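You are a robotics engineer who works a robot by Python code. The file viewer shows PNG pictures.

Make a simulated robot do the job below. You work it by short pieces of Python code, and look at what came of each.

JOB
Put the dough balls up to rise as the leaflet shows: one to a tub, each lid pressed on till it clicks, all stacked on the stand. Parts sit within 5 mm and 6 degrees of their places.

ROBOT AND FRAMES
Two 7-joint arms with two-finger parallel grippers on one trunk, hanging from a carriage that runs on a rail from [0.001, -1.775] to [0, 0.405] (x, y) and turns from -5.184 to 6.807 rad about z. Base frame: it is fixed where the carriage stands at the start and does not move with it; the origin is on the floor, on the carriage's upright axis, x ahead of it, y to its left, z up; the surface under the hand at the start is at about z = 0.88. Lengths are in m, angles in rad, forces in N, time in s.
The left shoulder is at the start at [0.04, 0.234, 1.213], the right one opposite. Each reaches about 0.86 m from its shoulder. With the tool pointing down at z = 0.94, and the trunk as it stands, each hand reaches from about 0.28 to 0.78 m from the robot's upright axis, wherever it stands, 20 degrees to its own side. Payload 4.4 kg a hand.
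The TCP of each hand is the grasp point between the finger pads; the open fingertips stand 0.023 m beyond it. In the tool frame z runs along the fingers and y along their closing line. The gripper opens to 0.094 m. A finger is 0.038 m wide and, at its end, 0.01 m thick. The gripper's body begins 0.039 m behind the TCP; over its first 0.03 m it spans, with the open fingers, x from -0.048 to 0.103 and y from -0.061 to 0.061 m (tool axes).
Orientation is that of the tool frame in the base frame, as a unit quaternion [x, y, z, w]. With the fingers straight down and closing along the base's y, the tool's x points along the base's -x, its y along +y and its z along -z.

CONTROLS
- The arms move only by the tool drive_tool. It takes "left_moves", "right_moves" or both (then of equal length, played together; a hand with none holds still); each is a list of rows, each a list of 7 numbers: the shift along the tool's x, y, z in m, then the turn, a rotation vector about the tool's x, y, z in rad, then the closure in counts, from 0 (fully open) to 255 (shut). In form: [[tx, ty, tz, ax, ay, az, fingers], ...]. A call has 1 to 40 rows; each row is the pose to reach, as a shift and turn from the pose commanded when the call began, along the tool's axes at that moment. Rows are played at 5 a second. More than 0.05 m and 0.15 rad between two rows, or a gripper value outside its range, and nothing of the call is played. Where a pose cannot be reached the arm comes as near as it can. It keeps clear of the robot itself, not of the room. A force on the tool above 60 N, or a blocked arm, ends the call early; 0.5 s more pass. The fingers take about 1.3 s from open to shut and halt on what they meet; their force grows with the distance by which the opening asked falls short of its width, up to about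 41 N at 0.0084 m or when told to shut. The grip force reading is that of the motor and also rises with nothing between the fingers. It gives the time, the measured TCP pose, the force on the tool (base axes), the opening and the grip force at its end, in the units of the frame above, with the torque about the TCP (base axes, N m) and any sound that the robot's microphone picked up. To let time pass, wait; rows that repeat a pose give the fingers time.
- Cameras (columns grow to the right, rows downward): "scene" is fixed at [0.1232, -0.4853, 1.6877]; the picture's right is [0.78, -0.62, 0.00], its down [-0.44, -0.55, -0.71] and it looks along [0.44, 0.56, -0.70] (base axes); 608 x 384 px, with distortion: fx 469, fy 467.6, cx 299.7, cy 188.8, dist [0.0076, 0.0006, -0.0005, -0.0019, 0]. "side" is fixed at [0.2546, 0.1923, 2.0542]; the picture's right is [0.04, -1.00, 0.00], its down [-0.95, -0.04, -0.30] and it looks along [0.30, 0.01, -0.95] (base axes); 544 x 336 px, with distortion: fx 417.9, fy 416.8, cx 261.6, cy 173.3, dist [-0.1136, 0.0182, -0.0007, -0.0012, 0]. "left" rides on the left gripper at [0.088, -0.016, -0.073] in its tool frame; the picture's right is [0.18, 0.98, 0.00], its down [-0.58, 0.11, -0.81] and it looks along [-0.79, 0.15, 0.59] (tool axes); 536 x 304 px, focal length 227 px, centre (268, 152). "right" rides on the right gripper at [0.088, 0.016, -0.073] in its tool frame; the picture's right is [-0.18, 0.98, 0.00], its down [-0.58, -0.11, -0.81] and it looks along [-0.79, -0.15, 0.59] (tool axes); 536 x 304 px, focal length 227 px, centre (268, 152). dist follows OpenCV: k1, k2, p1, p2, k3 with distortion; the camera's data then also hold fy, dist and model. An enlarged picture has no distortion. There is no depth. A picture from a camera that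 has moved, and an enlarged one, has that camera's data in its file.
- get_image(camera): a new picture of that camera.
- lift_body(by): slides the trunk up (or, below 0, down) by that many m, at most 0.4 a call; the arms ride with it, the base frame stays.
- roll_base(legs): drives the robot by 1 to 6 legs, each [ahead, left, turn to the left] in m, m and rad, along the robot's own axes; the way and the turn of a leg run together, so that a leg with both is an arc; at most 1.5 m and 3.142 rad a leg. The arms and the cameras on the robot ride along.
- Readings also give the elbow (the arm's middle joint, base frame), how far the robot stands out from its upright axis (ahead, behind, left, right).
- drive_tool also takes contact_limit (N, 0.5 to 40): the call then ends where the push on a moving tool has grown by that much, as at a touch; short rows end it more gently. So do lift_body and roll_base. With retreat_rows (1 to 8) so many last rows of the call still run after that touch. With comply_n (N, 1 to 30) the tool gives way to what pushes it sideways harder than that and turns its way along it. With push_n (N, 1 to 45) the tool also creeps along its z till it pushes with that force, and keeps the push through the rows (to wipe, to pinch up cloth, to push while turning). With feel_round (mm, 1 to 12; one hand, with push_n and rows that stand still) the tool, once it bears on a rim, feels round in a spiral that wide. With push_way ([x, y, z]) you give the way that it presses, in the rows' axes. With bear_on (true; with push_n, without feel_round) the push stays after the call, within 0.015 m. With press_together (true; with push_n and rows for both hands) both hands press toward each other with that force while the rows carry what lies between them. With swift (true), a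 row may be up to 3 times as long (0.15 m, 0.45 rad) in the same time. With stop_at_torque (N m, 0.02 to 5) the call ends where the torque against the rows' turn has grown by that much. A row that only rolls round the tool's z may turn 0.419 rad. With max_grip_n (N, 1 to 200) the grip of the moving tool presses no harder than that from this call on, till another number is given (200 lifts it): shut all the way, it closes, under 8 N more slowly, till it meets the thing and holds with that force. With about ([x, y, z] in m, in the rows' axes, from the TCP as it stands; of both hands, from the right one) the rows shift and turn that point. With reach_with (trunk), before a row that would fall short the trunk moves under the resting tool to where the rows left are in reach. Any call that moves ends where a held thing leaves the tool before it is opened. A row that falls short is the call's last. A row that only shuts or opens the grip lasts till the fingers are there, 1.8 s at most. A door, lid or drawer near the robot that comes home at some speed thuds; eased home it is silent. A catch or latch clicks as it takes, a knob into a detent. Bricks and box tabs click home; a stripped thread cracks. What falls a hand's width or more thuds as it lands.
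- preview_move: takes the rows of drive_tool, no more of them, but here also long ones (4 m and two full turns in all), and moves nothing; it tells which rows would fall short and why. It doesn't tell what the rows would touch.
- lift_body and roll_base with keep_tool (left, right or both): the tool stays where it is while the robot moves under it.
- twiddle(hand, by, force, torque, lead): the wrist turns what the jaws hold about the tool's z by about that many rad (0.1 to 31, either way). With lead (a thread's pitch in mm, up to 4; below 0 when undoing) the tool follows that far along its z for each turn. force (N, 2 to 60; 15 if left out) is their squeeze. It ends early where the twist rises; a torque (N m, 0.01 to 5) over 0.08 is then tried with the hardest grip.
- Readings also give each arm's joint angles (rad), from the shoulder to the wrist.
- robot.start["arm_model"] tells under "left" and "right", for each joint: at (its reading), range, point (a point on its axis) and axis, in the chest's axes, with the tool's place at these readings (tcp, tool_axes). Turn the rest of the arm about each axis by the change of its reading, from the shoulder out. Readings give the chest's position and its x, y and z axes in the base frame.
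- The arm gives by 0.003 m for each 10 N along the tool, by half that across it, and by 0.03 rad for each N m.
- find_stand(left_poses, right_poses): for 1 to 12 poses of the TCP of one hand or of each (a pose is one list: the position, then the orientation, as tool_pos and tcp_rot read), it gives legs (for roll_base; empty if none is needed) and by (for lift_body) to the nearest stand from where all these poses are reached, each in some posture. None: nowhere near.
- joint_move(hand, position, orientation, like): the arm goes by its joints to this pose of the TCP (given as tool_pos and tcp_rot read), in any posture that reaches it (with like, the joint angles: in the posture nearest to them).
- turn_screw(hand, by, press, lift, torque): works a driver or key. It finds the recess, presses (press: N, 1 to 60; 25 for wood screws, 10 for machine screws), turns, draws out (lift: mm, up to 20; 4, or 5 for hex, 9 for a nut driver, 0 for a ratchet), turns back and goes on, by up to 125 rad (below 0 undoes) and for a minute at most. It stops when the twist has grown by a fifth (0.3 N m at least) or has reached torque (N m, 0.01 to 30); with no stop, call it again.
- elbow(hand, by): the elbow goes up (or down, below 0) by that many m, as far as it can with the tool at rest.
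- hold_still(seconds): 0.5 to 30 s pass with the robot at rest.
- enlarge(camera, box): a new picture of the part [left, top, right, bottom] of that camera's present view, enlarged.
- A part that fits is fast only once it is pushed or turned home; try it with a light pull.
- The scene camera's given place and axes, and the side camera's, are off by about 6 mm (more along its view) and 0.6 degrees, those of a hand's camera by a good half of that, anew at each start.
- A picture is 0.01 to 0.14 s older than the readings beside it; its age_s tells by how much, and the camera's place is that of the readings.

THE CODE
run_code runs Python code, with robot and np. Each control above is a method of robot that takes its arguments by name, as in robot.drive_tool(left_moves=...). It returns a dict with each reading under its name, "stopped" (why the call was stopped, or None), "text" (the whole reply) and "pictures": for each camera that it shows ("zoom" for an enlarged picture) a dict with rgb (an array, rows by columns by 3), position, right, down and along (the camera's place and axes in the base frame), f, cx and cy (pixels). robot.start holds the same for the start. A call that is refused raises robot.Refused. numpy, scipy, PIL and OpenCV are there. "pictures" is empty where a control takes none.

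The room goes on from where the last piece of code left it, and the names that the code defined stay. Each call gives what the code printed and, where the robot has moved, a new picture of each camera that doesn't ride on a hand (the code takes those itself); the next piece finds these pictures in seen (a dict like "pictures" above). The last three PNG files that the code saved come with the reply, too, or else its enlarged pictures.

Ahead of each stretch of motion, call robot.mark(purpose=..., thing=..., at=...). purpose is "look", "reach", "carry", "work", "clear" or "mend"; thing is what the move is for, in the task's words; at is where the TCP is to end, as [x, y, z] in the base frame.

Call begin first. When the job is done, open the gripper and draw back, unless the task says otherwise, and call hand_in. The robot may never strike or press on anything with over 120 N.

Request:
begin()

```text
The code runs in /workdir/runs/start0.
t: 0.0
left_tool_pos: [0.3346, 0.4881, 1.145]
left_tcp_rot: [0.0, 1.0, 0.0, 0.0]
left_wrist_force: [0.4, 0.8, -0.2]
left_torque: [0.01, 0.03, 0.0]
left_gripper_width: 0.094
left_gripper_force: 0.1
left_joint angles: [0.84, 1.695, -0.606, 2.117, 1.766, -1.728, 0.48]
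left_elbow: [0.0348, 0.6077, 1.2479]
right_tool_pos: [0.5536, -0.2852, 1.2021]
right_tcp_rot: [0.0, 1.0, 0.0, 0.001]
right_wrist_force: [-0.4, 0.3, 1.0]
right_torque: [-0.01, -0.01, 0.03]
right_gripper_width: 0.0939
right_gripper_force: 0.1
right_joint angles: [1.571, 0.773, -1.133, 1.581, 1.574, -2.011, 0.808]
right_elbow: [0.3267, -0.4771, 1.2267]
trunk travel left (down, up): [-0.35, 0.42]
robot x, y, heading: [-0.0035, 0.0, -0.001]
stands out: [0.609, 0.094, 0.68, 0.557]
chest position: [0.0006, 0.0016, 1.2139]
chest axes: [[1.0, 0.0, 0.0], [0.0, 1.0, 0.0], [0.0, 0.0, 1.0]]
at 0 s; pictures: scene, side
```

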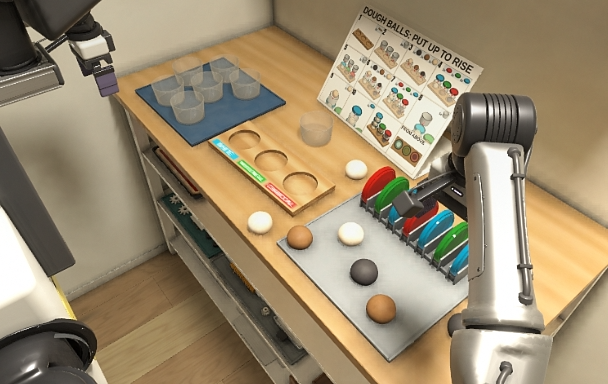

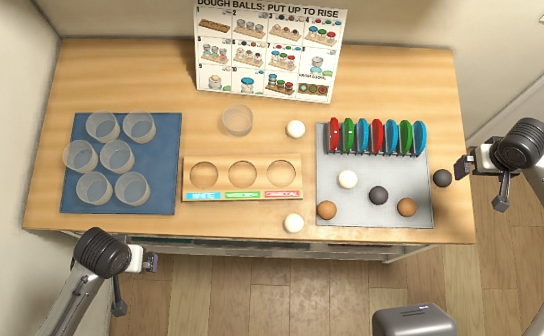

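```python
from PIL import Image
import cv2
def save(p,name):
    Image.fromarray(p['rgb'] if isinstance(p,dict) else p).save(name)
print(robot.start.keys())
r=robot.enlarge(camera='side',box=[185,0,355,105]); print(r['text']); z=r['pictures']['zoom']; print(z['rgb'].shape); save(z,'a.png')
r=robot.enlarge(camera='scene',box=[310,0,490,185]); z=r['pictures']['zoom']; save(z,'b.png')
print(robot.start['arm_model'])
```

```text
dict_keys(['stopped', 'text', 't', 'left_tool_pos', 'left_tcp_rot', 'left_wrist_force', 'left_torque', 'left_gripper_width', 'left_gripper_force', 'left_joint angles', 'left_elbow', 'right_tool_pos', 'right_tcp_rot', 'right_wrist_force', 'right_torque', 'right_gripper_width', 'right_gripper_force', 'right_joint angles', 'right_elbow', 'trunk travel left (down, up)', 'robot x, y, heading', 'stands out', 'chest position', 'chest axes', 'pictures', 'arm_model'])
3.04 times; it has an f, cx and cy of its own
(333, 544, 3)
{'left': {'at': [0.83881, 1.69419, -0.60633, 2.11743, 1.76575, -1.72805, 0.47962], 'range': [[-1.15192, 2.96706], [-0.40143, 2.56563], [-2.56563, 2.56563], [0.03491, 2.51327], [-2.86234, 2.86234], [-2.00713, 2.00713], [-3.00197, 3.00197]], 'point': [[0.04, 0.1614, 0.0], [0.04, 0.2343, 0.0], [0.0297, 0.3458, 0.0093], [0.036, 0.6082, 0.0381], [0.1406, 0.5884, 0.0604], [0.3345, 0.4875, 0.095], [0.3345, 0.4875, 0.04]], 'axis': [[0.0, -1.0, 0.0], [0.6684, 0.0, 0.7438], [0.0916, -0.9924, -0.0823], [0.2256, 0.1012, -0.9689], [-0.8762, 0.4559, -0.1564], [-0.4615, -0.8871, -0.0002], [0.0001, -0.0002, 1.0]], 'slides': [False, False, False, False, False, False, False], 'tcp': [0.3345, 0.4875, -0.067], 'tool_axes': [[-1.0, 0.0001, 0.0001], [0.0001, 1.0, 0.0002], [-0.0001, 0.0002, -1.0]]}, 'right': {'at': [1.57132, 0.77353, -1.1322, 1.58092, 1.57499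, -2.0101, 0.80791], 'range': [[-1.15192, 2.96706], [-0.40143, 2.56563], [-2.56563, 2.56563], [0.03491, 2.51327], [-2.86234, 2.86234], [-2.00713, 2.00713], [-3.00197, 3.00197]], 'point': [[0.04, -0.1614, 0.0], [0.04, -0.2344, 0.0], [0.1204, -0.3128, 0.0001], [0.3277, -0.4757, 0.0134], [0.4154, -0.4292, 0.0579], [0.5537, -0.2842, 0.1519], [0.5538, -0.2843, 0.0969]], 'axis': [[0.0, -1.0, 0.0], [0.0005, 0.0, -1.0], [0.7155, -0.6986, 0.0004], [-0.2972, -0.3039, 0.9052], [0.625, 0.6548, 0.425], [0.7231, -0.6908, 0.0008], [0.0004, -0.0008, -1.0]], 'slides': [False, False, False, False, False, False, False], 'tcp': [0.5538, -0.2844, -0.0101], 'tool_axes': [[-1.0, -0.0004, -0.0004], [-0.0004, 1.0, -0.0008], [0.0004, -0.0008, -1.0]]}}
at 0 s; pictures: a.png, b.png
```

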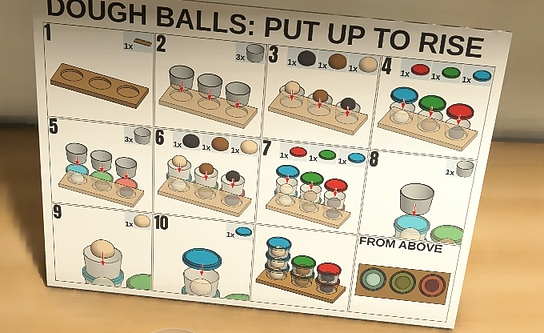

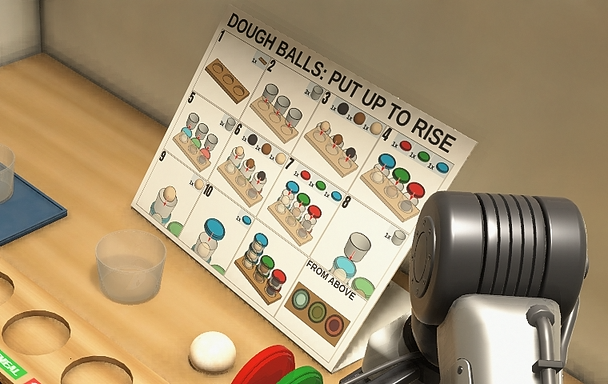

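```python
def zoom(cam,box,name=None,up=1):
    r=robot.enlarge(camera=cam,box=box); z=r['pictures']['zoom']
    if name:
        im=Image.fromarray(z['rgb'])
        if up!=1: im=im.resize((int(im.width*up),int(im.height*up)),Image.LANCZOS)
        im.save(name)
    return z
z1=zoom('side',[192,0,272,55]);z2=zoom('side',[265,0,345,55]);z3=zoom('side',[192,50,272,105]);z4=zoom('side',[265,50,345,105])
print([z['rgb'].shape for z in (z1,z2,z3,z4)])
big=np.vstack([np.hstack([z1['rgb'],z2['rgb']]),np.hstack([z3['rgb'],z4['rgb']])])
Image.fromarray(big).resize((int(big.shape[1]*1.5),int(big.shape[0]*1.5)),Image.LANCZOS).save('a.png')
zoom('side',[175,145,315,215],'b.png',2)
zoom('side',[305,105,465,235],'c.png',2)
```

```text
[(333, 544, 3), (333, 544, 3), (333, 544, 3), (333, 544, 3)]
at 0 s; pictures: a.png, b.png, c.png
```

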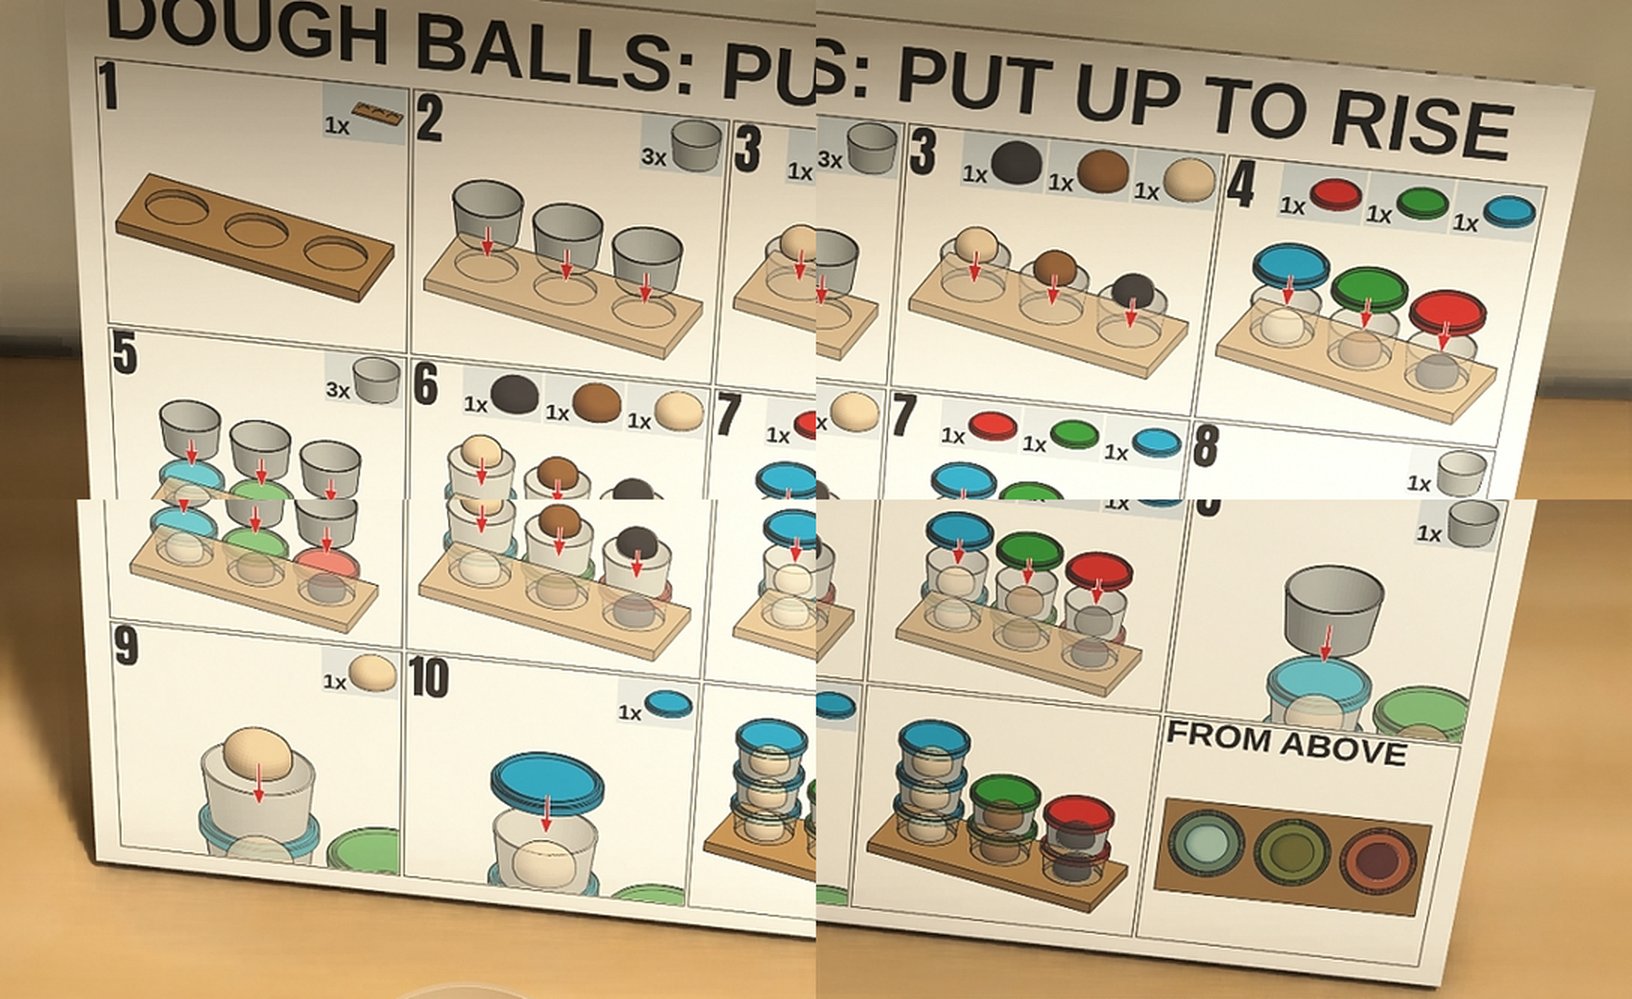

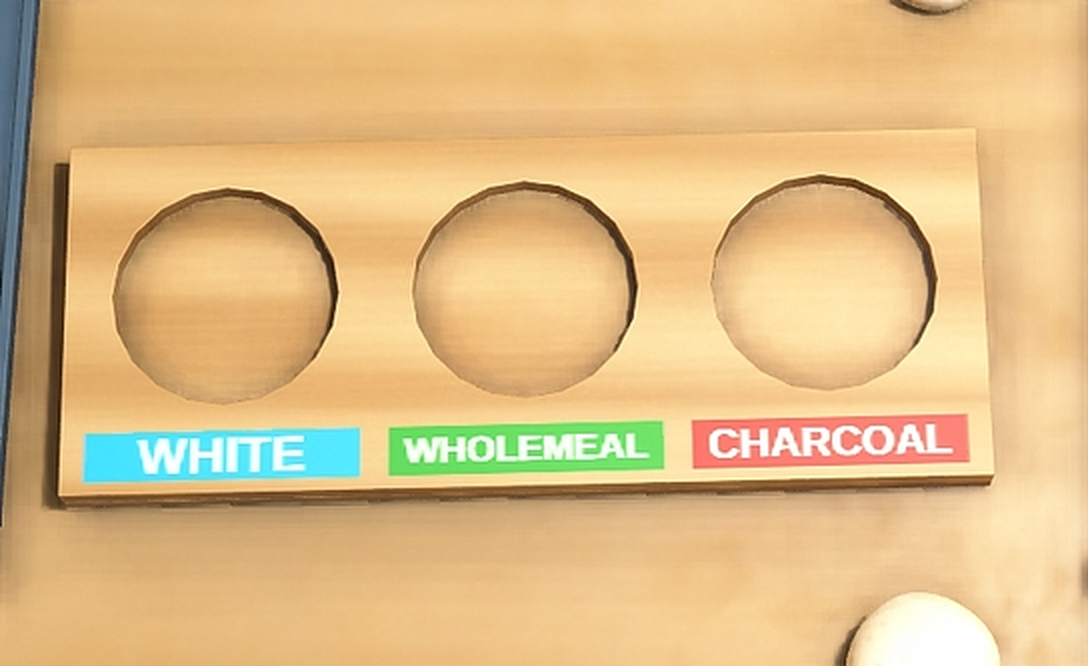

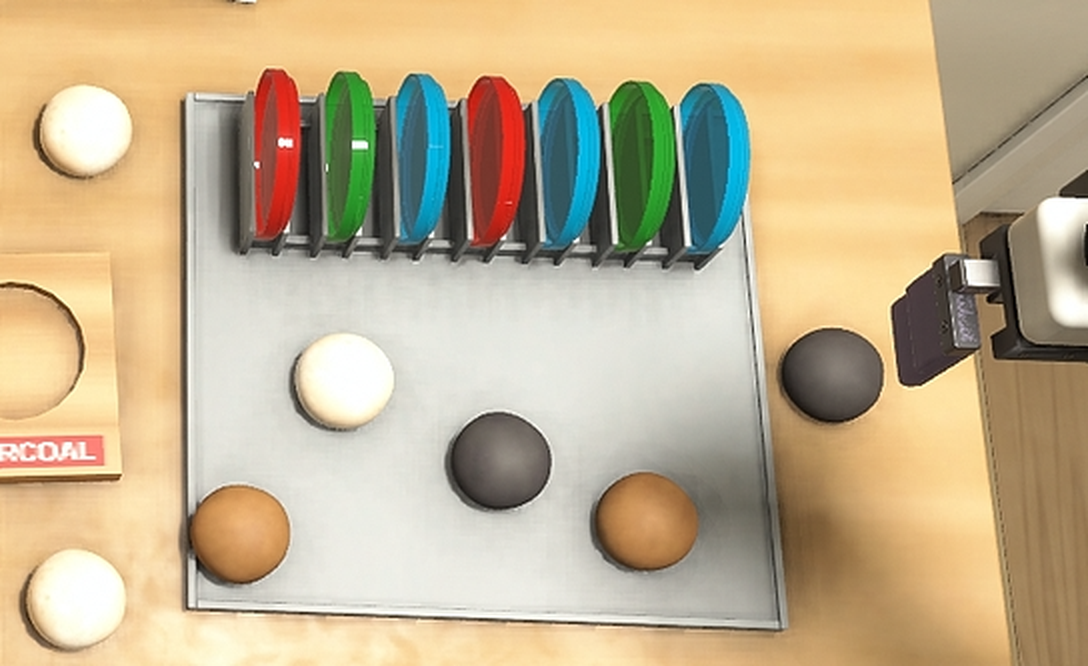

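```python
zoom('side',[320,110,435,170],'a.png',2)
zoom('scene',[350,155,480,290],'b.png',2)
zoom('side',[50,100,190,220],'c.png',2)
```

```text
at 0 s; pictures: a.png, b.png, c.png
```

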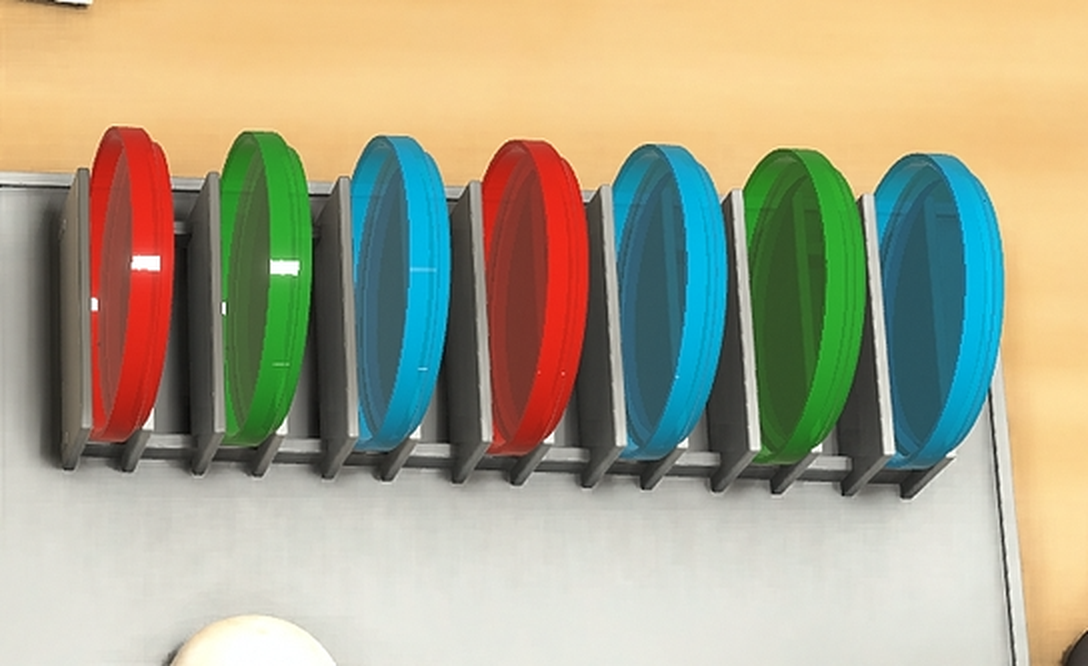

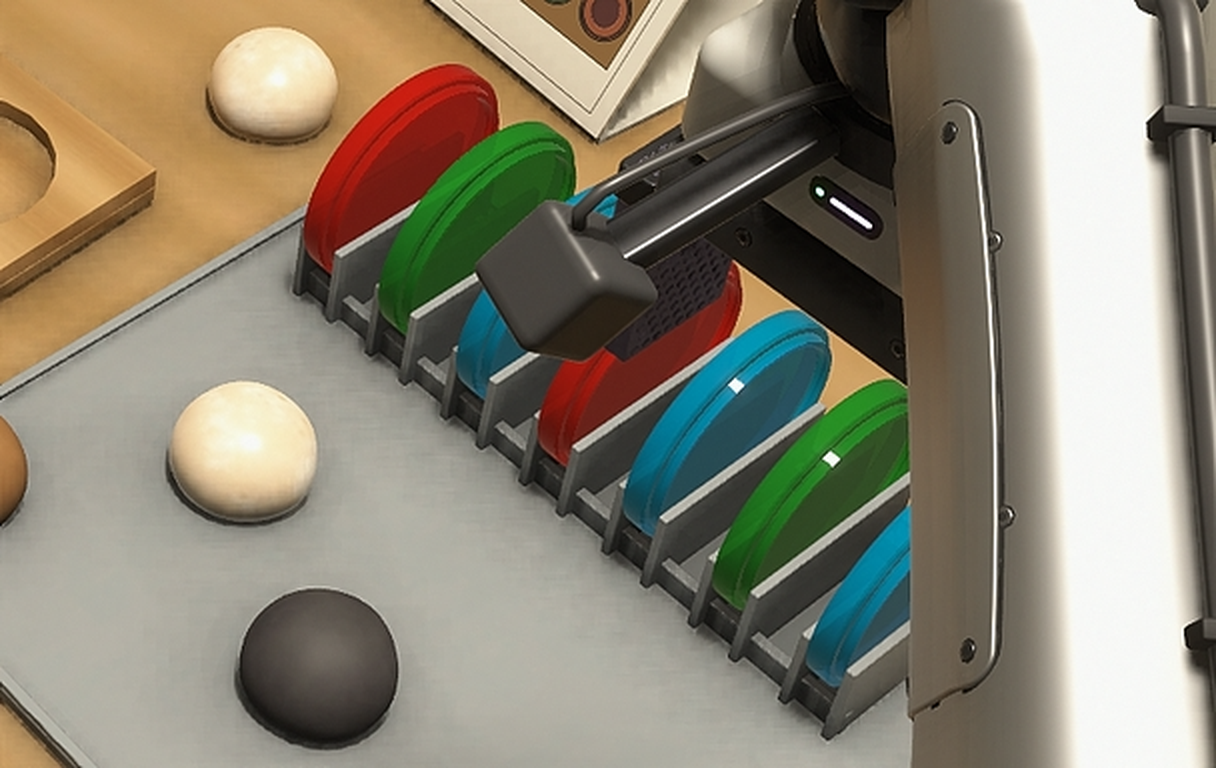

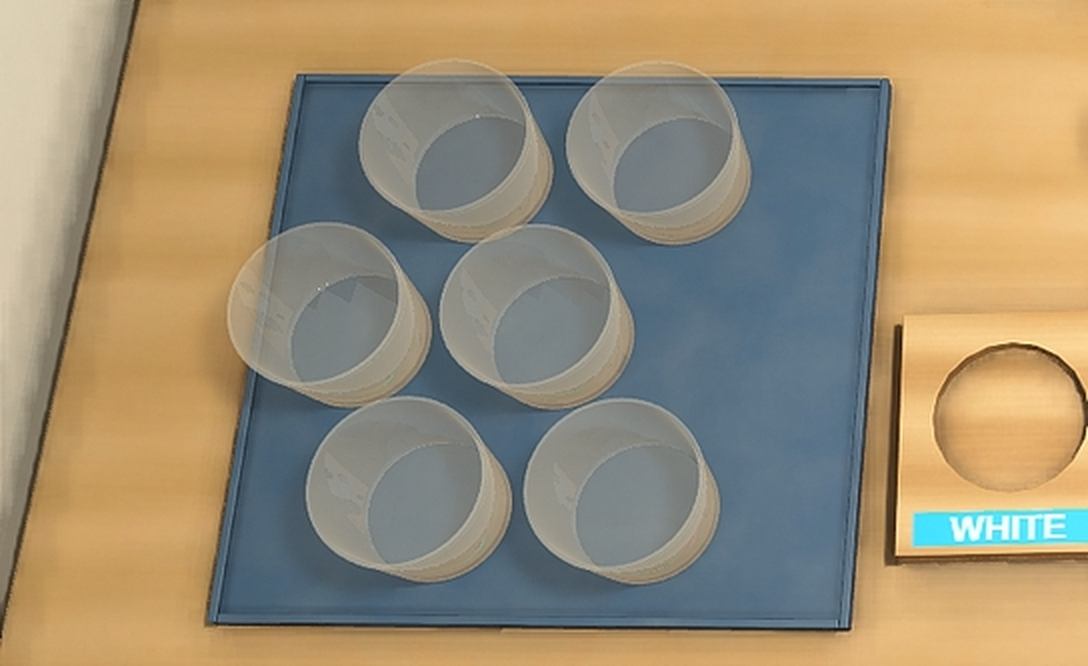

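```python
zoom('scene',[130,45,290,150],'a.png',2)
r=robot.get_image(camera='right'); save(cv2.resize(r['pictures']['right']['rgb'],None,fx=2,fy=2,interpolation=cv2.INTER_CUBIC),'b.png'); print({k:v for k,v in r['pictures']['right'].items() if k!='rgb'})
r=robot.get_image(camera='left'); save(cv2.resize(r['pictures']['left']['rgb'],None,fx=2,fy=2,interpolation=cv2.INTER_CUBIC),'c.png')
for c in ('scene','side'): print({k:v for k,v in robot.start['pictures'][c].items() if k!='rgb'})
```

```text
{'position': array([ 0.4678, -0.2669,  1.2767]), 'right': array([ 1.823e-01,  9.833e-01, -2.000e-04]), 'down': array([ 0.581 , -0.1076,  0.8068]), 'along': array([ 0.7932, -0.1472, -0.5909]), 'f': 227.3, 'cx': 268.0, 'cy': 152.0, 'age_s': 0.025}
{'position': array([ 0.1232, -0.4853,  1.6877]), 'right': array([ 0.7836, -0.6213,  0.    ]), 'down': array([-0.436 , -0.5499, -0.7124]), 'along': array([ 0.4426,  0.5582, -0.7017]), 'f': 469.0, 'cx': 299.7, 'cy': 188.8, 'fy': 467.6, 'dist': array([ 0.0076,  0.0006, -0.0005, -0.0019,  0.    ]), 'model': 'radial', 'age_s': 0.046}
{'position': array([0.2546, 0.1923, 2.0542]), 'right': array([ 0.0382, -0.9993,  0.    ]), 'down': array([-0.9525, -0.0364, -0.3023]), 'along': array([ 0.3021,  0.0115, -0.9532]), 'f': 417.9, 'cx': 261.6, 'cy': 173.3, 'fy': 416.8, 'dist': array([-0.1136,  0.0182, -0.0007, -0.0012,  0.    ]), 'model': 'radial', 'age_s': 0.03}
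at 0 s; pictures: a.png, b.png, c.png
```

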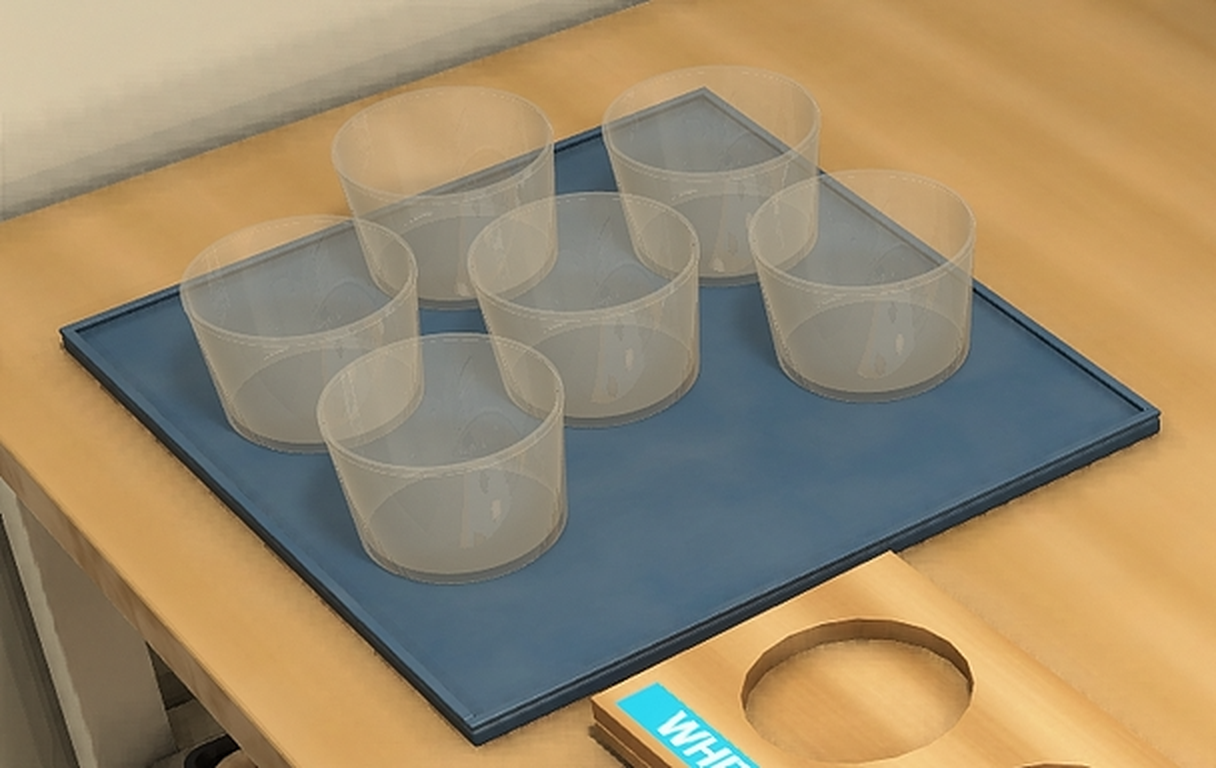

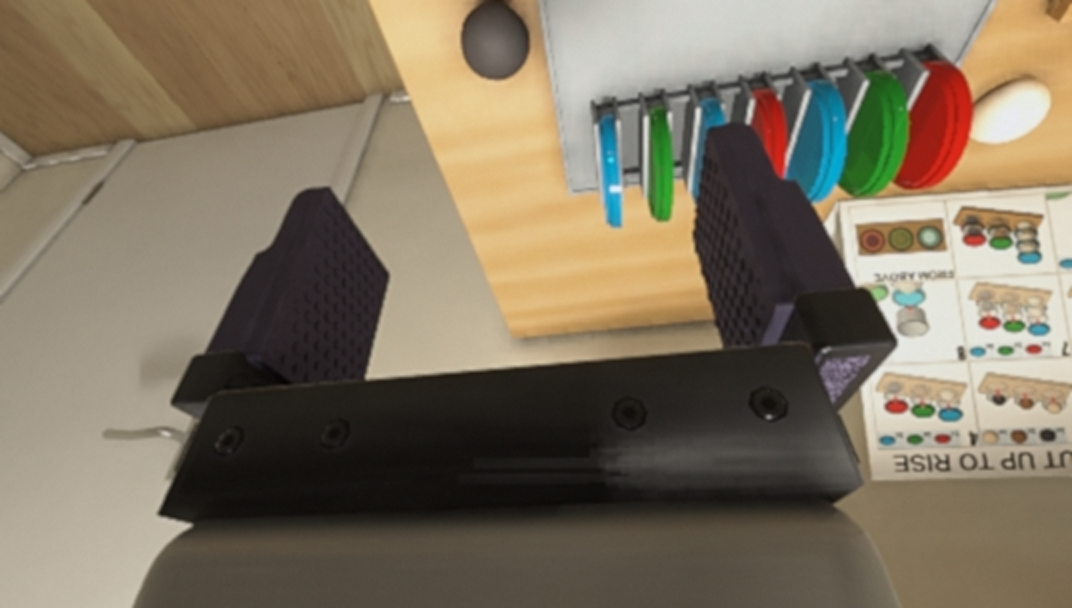

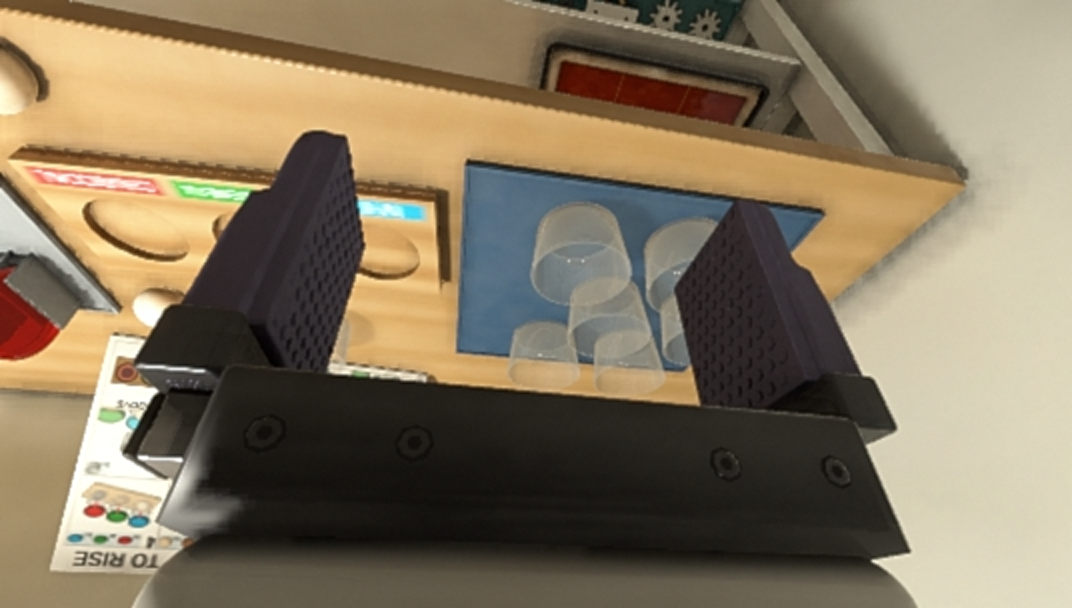

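```python
from scipy.spatial.transform import Rotation as R
from scipy.optimize import least_squares
np.set_printoptions(precision=4,suppress=True,linewidth=160)
Z={}
Z['side_stand']=zoom('side',[175,145,315,215])
Z['scene_stand']=zoom('scene',[200,110,345,220],'a.png',2)
Z['side_tub7']=zoom('side',[215,95,315,150],'b.png',2)
Z['scene_tub7']=zoom('scene',[280,100,381,185],'c.png',2)
for k,z in Z.items(): print(k,{a:v for a,v in z.items() if a!='rgb'},z['rgb'].shape)
```

```text
side_stand {'position': array([0.2546, 0.1923, 2.0542]), 'right': array([ 0.0382, -0.9993,  0.    ]), 'down': array([-0.9525, -0.0364, -0.3023]), 'along': array([ 0.3021,  0.0115, -0.9532]), 'f': 1616.2, 'cx': 336.5, 'cy': 140.1, 'age_s': 0.03} (333, 544, 3)
scene_stand {'position': array([ 0.1232, -0.4853,  1.6877]), 'right': array([ 0.7836, -0.6213,  0.    ]), 'down': array([-0.436 , -0.5499, -0.7124]), 'along': array([ 0.4426,  0.5582, -0.7017]), 'f': 1632.2, 'cx': 398.2, 'cy': 274.9, 'age_s': 0.046} (384, 608, 3)
side_tub7 {'position': array([0.2546, 0.1923, 2.0542]), 'right': array([ 0.0382, -0.9993,  0.    ]), 'down': array([-0.9525, -0.0364, -0.3023]), 'along': array([ 0.3021,  0.0115, -0.9532]), 'f': 2262.3, 'cx': 253.1, 'cy': 443.4, 'age_s': 0.03} (333, 544, 3)
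scene_tub7 {'position': array([ 0.1232, -0.4853,  1.6877]), 'right': array([ 0.7836, -0.6213,  0.    ]), 'down': array([-0.436 , -0.5499, -0.7124]), 'along': array([ 0.4426,  0.5582, -0.7017]), 'f': 2114.6, 'cx': 164.9, 'cy': 401.3, 'age_s': 0.046} (384, 608, 3)
at 0 s; pictures: a.png, b.png, c.png
```

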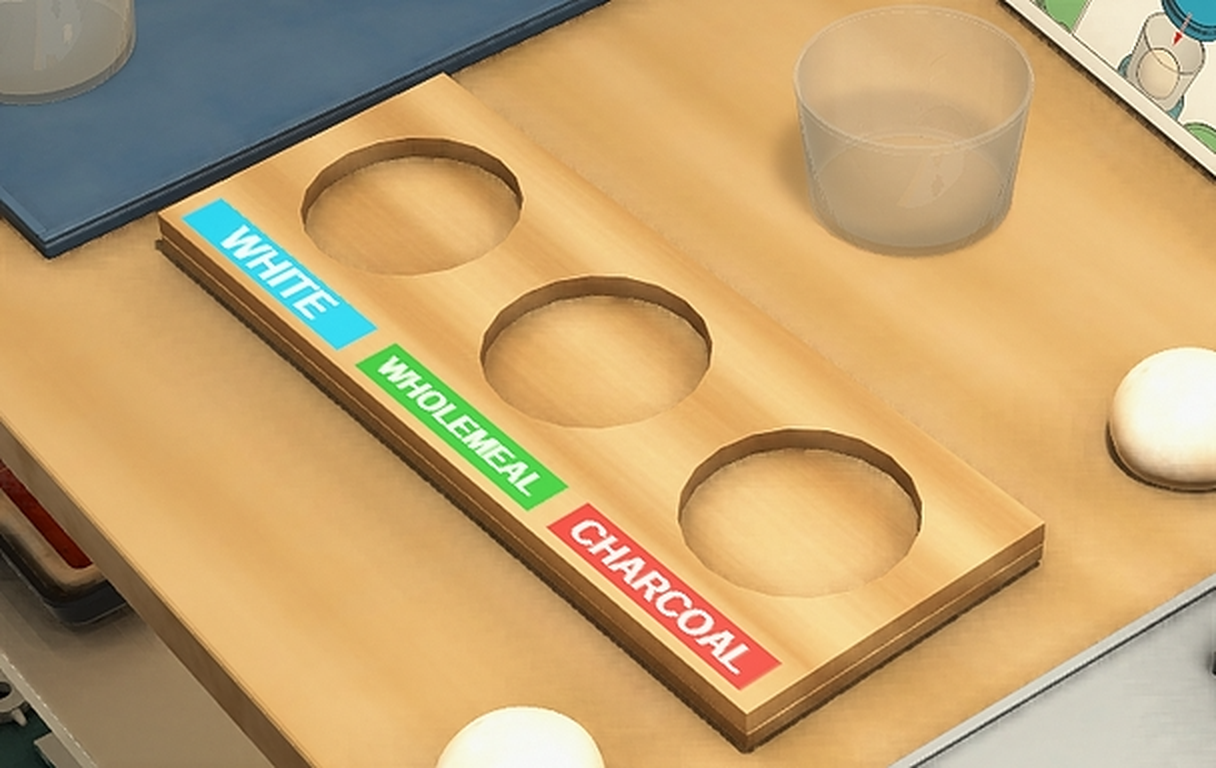

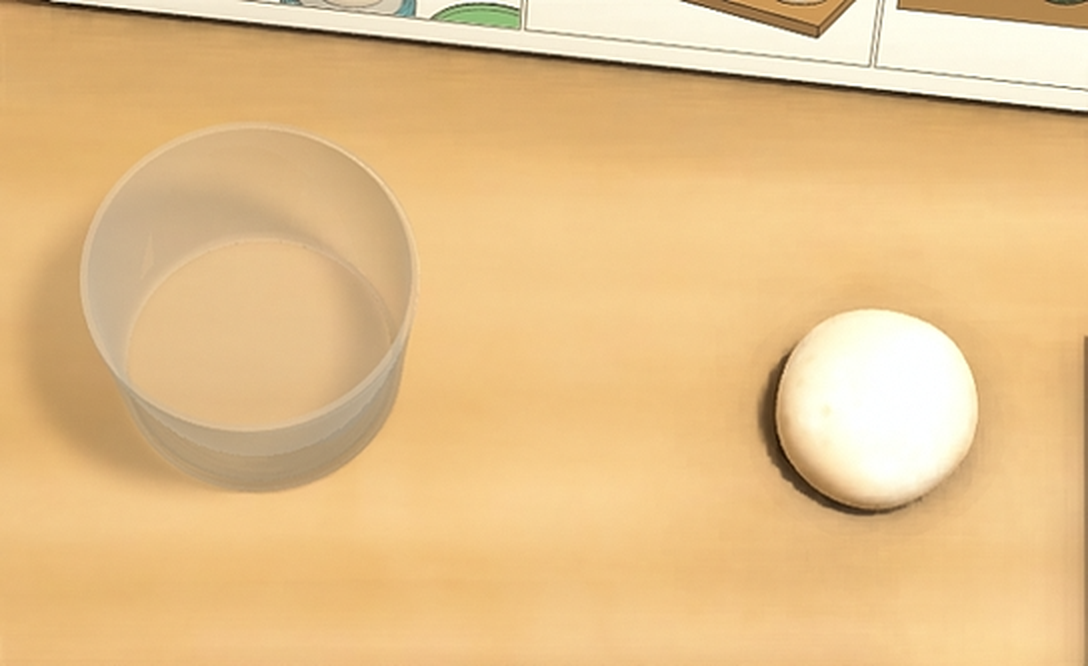

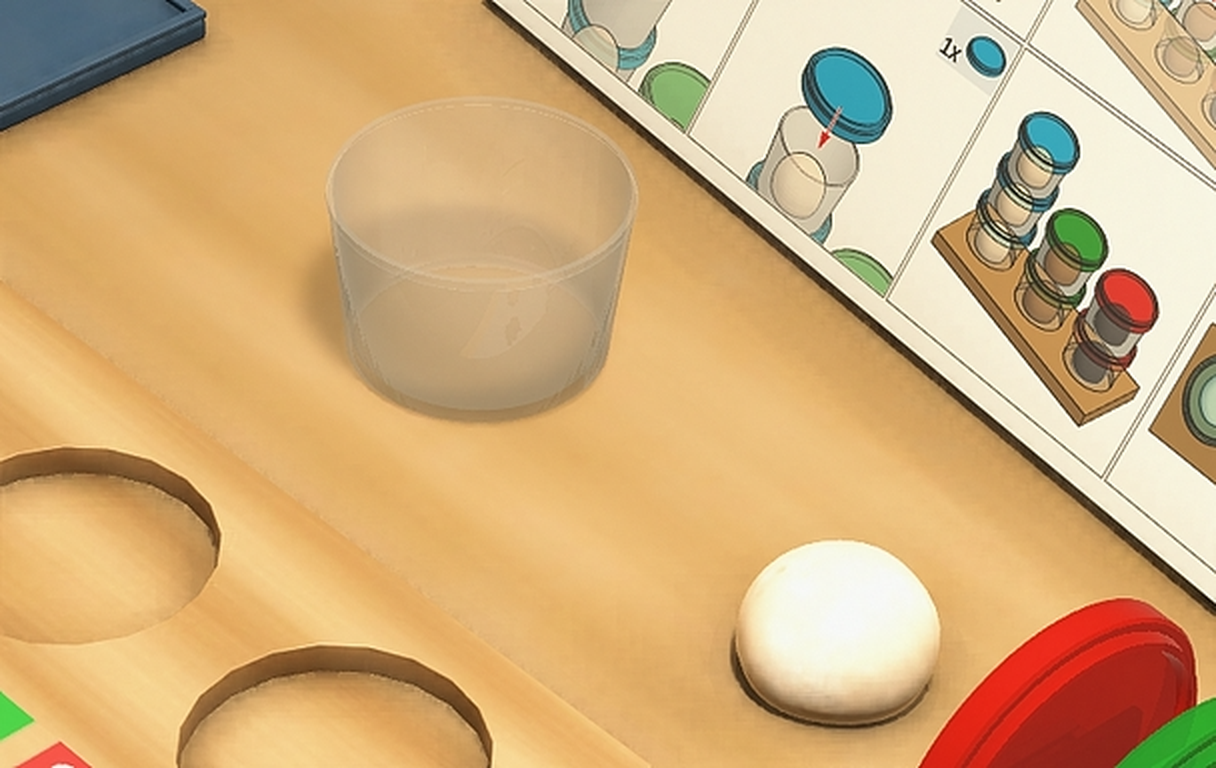

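```python
def ray(p,u,v):
    d=np.array(p['along'])+(u-p['cx'])/p['f']*np.array(p['right'])+(v-p['cy'])/p.get('fy',p['f'])*np.array(p['down'])
    return np.array(p['position']),d/np.linalg.norm(d)
def proj(p,X):
    X=np.atleast_2d(X)-p['position']; z=X@p['along']
    return np.c_[p['cx']+p['f']*(X@p['right'])/z,p['cy']+p.get('fy',p['f'])*(X@p['down'])/z]
def onz(p,u,v,z):
    o,d=ray(p,u,v); return o+d*(z-o[2])/d[2]
def tri(*obs):
    A=np.zeros((3,3));b=np.zeros(3);rs=[]
    for p,u,v in obs:
        o,d=ray(p,u,v);M=np.eye(3)-np.outer(d,d);A+=M;b+=M@o;rs.append((o,M))
    X=np.linalg.solve(A,b);return X,[round(float(np.linalg.norm(M@(X-o))),4) for o,M in rs]
s,c=Z['side_stand'],Z['scene_stand']
cs={'NL':((59,496),(158,213)),'FL':((71,149),(443,73)),'FR':((975,128),(1045,524)),'NR':((993,474),(747,714)),
'wl':((85,434),(219,199)),'wl2':((83,483),(182,217)),'cr':((967,414),(782,663)),'cr2':((970,462),(741,690))}
for k,(a,b) in cs.items(): print(k,tri((s,a[0]/2,a[1]/2),(c,b[0]/2,b[1]/2)))
print('NR bottom',onz(c,747/2,750/2,0.88))
s,c=Z['side_tub7'],Z['scene_tub7']
print('tub top',tri((s,249/2,277/2),(c,483/2,193/2)))
print('tub bot',tri((s,261/2,361/2),(c,478/2,341/2)))
print('ball',tri((s,877/2,408/2),(c,838/2,630/2)))
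X,_=tri((s,249/2,277/2),(c,483/2,193/2)); print('top dia',onz(s,80/2,277/2,X[2])-onz(s,419/2,277/2,X[2]), onz(c,326/2,193/2,X[2])-onz(c,639/2,193/2,X[2]))
print('bot dia',np.linalg.norm(onz(c,347/2,341/2,.88)-onz(c,609/2,341/2,.88)))
print('ball dia',np.linalg.norm(onz(s,776/2,408/2,.9)-onz(s,978/2,408/2,.9)))
s=Z['side_stand']
for u,v,w in((226,296,113),(525,289,112),(824,282,113)):
    print(onz(s,u/2,v/2,.897),np.linalg.norm(onz(s,(u-w)/2,v/2,.897)-onz(s,(u+w)/2,v/2,.897)))
```

```text
NL (array([0.5308, 0.4244, 0.9121]), [0.005, 0.005])
FL (array([0.6655, 0.4328, 0.9104]), [0.0054, 0.0054])
FR (array([0.6864, 0.093 , 0.907 ]), [0.0036, 0.0036])
NR (array([0.5513, 0.0854, 0.9088]), [0.0034, 0.0034])
wl (array([0.5539, 0.4172, 0.9121]), [0.0044, 0.0044])
wl2 (array([0.5361, 0.4159, 0.9128]), [0.0052, 0.0052])
cr (array([0.5734, 0.0952, 0.9101]), [0.0035, 0.0035])
cr2 (array([0.5553, 0.0939, 0.9103]), [0.0036, 0.0036])
NR bottom [0.561  0.0932 0.88  ]
tub top (array([0.7815, 0.2798, 0.9425]), [0.005, 0.005])
tub bot (array([0.7812, 0.2794, 0.8879]), [0.0048, 0.0048])
ball (array([0.7673, 0.1072, 0.9005]), [0.0042, 0.0042])
top dia [-0.0035  0.0912  0.    ] [-0.0721  0.0572  0.    ]
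bot dia 0.08019669982040178
ball dia 0.05593794401697971
[0.6087 0.3735 0.897 ] 0.08475161499017102
[0.6158 0.2616 0.897 ] 0.08405924280021444
[0.6228 0.1496 0.897 ] 0.0848680083868355
at 0 s; pictures: none, as the robot has not moved
```

```python
Z['side_lidA']=zoom('side',[322,110,382,160],'a.png',3)
Z['scene_lidA']=zoom('scene',[350,160,430,225],'b.png',2.5)
Z['right_lids']=zoom('right',[280,15,380,125],'c.png',3)
for k in ('side_lidA','scene_lidA','right_lids'): z=Z[k];print(k,{a:v for a,v in z.items() if a!='rgb'},z['rgb'].shape)
```

```text
side_lidA {'position': array([0.2546, 0.1923, 2.0542]), 'right': array([ 0.0382, -0.9993,  0.    ]), 'down': array([-0.9525, -0.0364, -0.3023]), 'along': array([ 0.3021,  0.0115, -0.9532]), 'f': 2731.2, 'cx': -324.7, 'cy': 420.1, 'age_s': 0.03} (333, 544, 3)
scene_lidA {'position': array([ 0.1232, -0.4853,  1.6877]), 'right': array([ 0.7836, -0.6213,  0.    ]), 'down': array([-0.436 , -0.5499, -0.7124]), 'along': array([ 0.4426,  0.5582, -0.7017]), 'f': 2761.2, 'cx': -228.3, 'cy': 169.7, 'age_s': 0.046} (384, 608, 3)
right_lids {'position': array([ 0.4678, -0.2669,  1.2767]), 'right': array([ 0.1823,  0.9833, -0.0002]), 'down': array([ 0.581 , -0.1076,  0.8068]), 'along': array([ 0.7932, -0.1472, -0.5909]), 'f': 628.1, 'cx': 96.7, 'cy': 378.6, 'age_s': 0.025} (304, 536, 3)
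at 0 s; pictures: a.png, b.png, c.png
```

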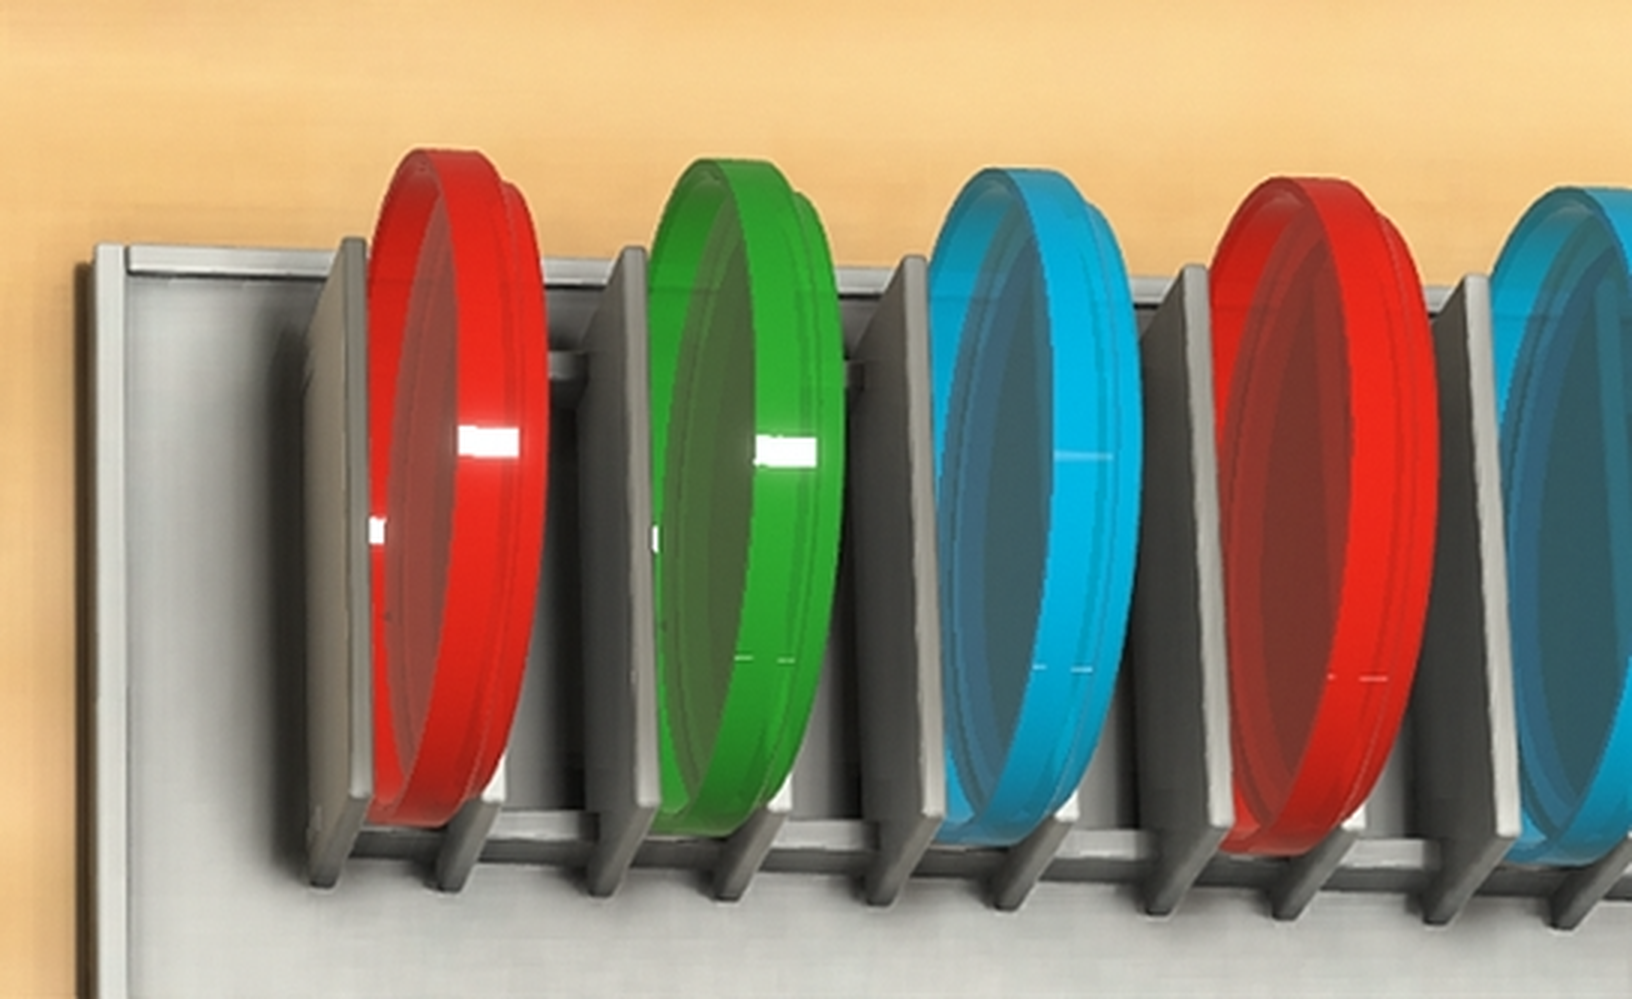

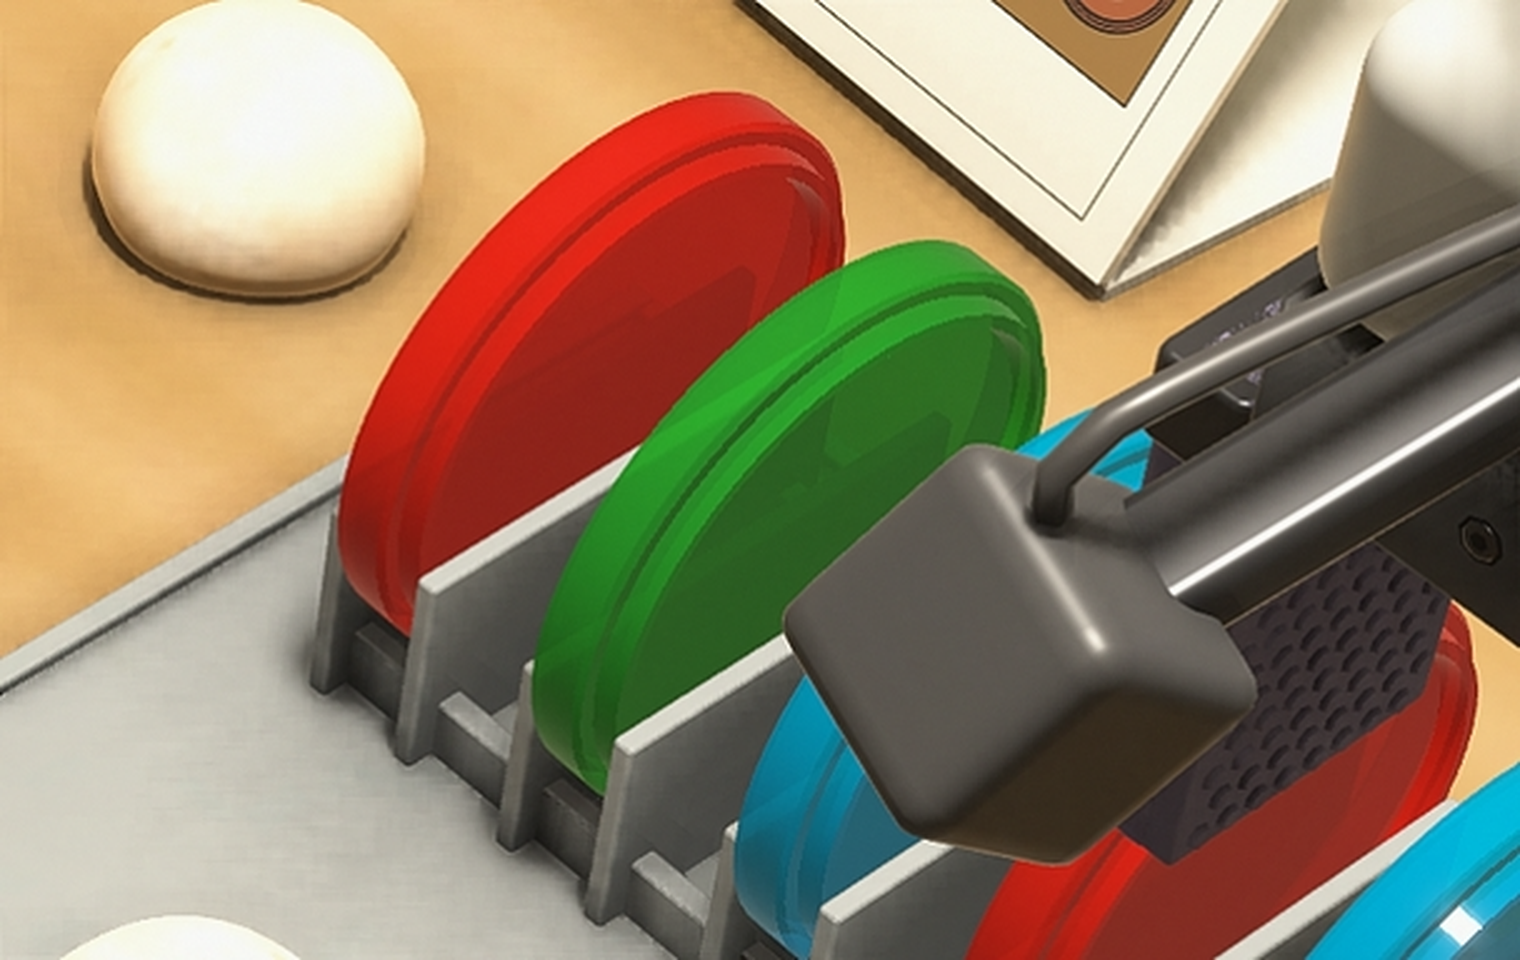

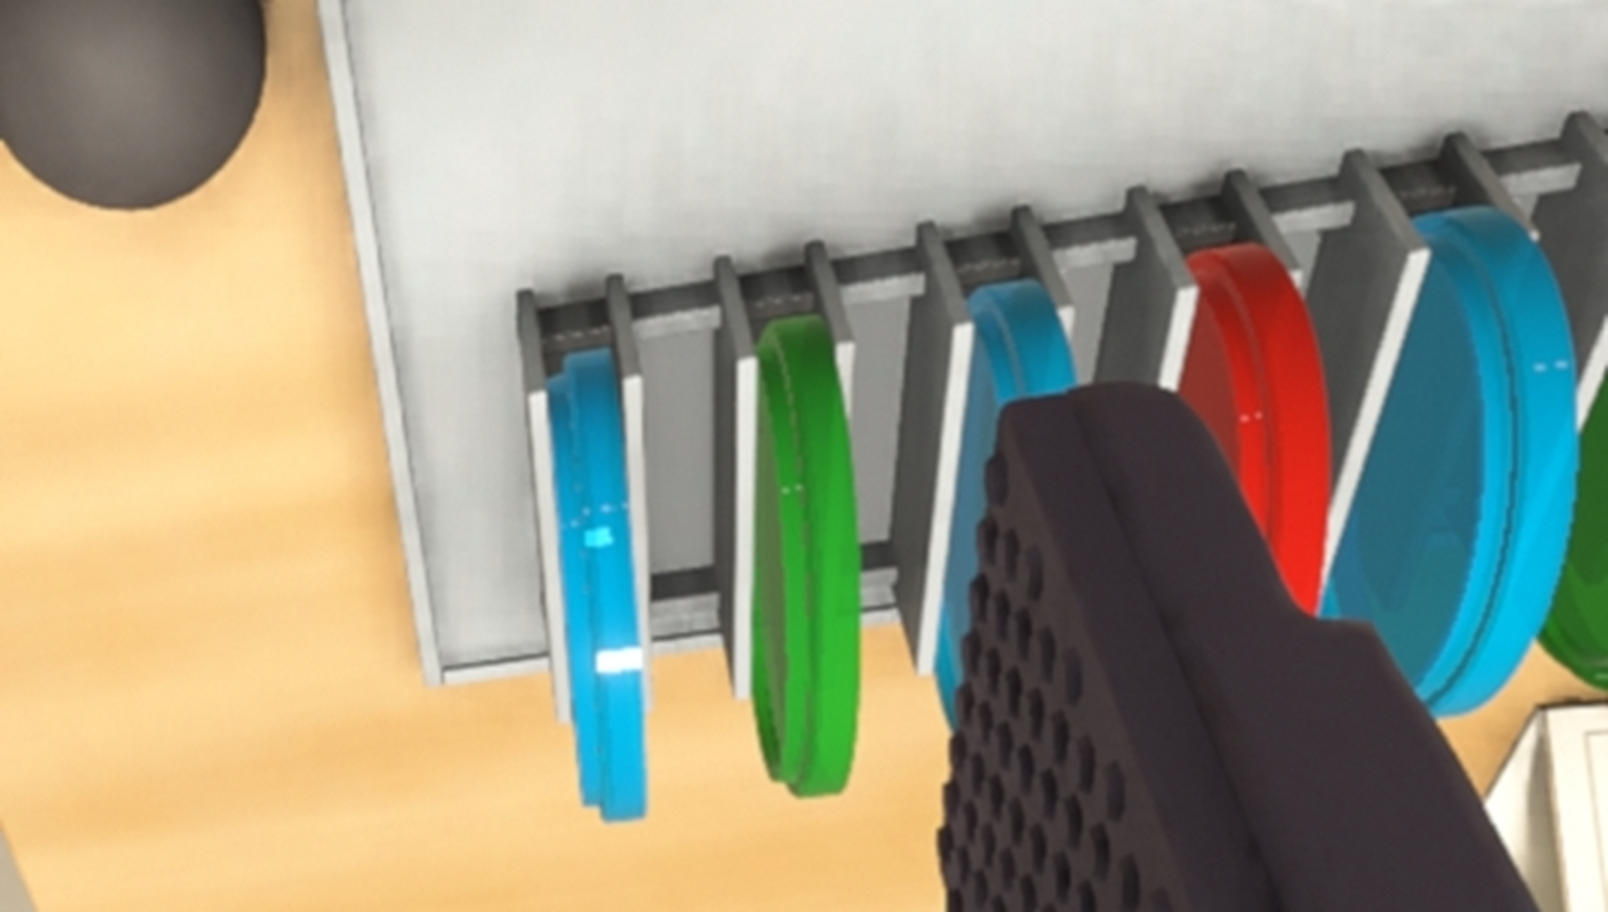

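```python
Z['scene_lf']=zoom('scene',[55,40,156,104],'a.png',2)
Z['side_lf']=zoom('side',[100,236,190,291],'b.png',2)
Z['side_rf']=zoom('side',[430,136,520,191],'c.png',2)
```

```text
at 0 s; pictures: a.png, b.png, c.png
```

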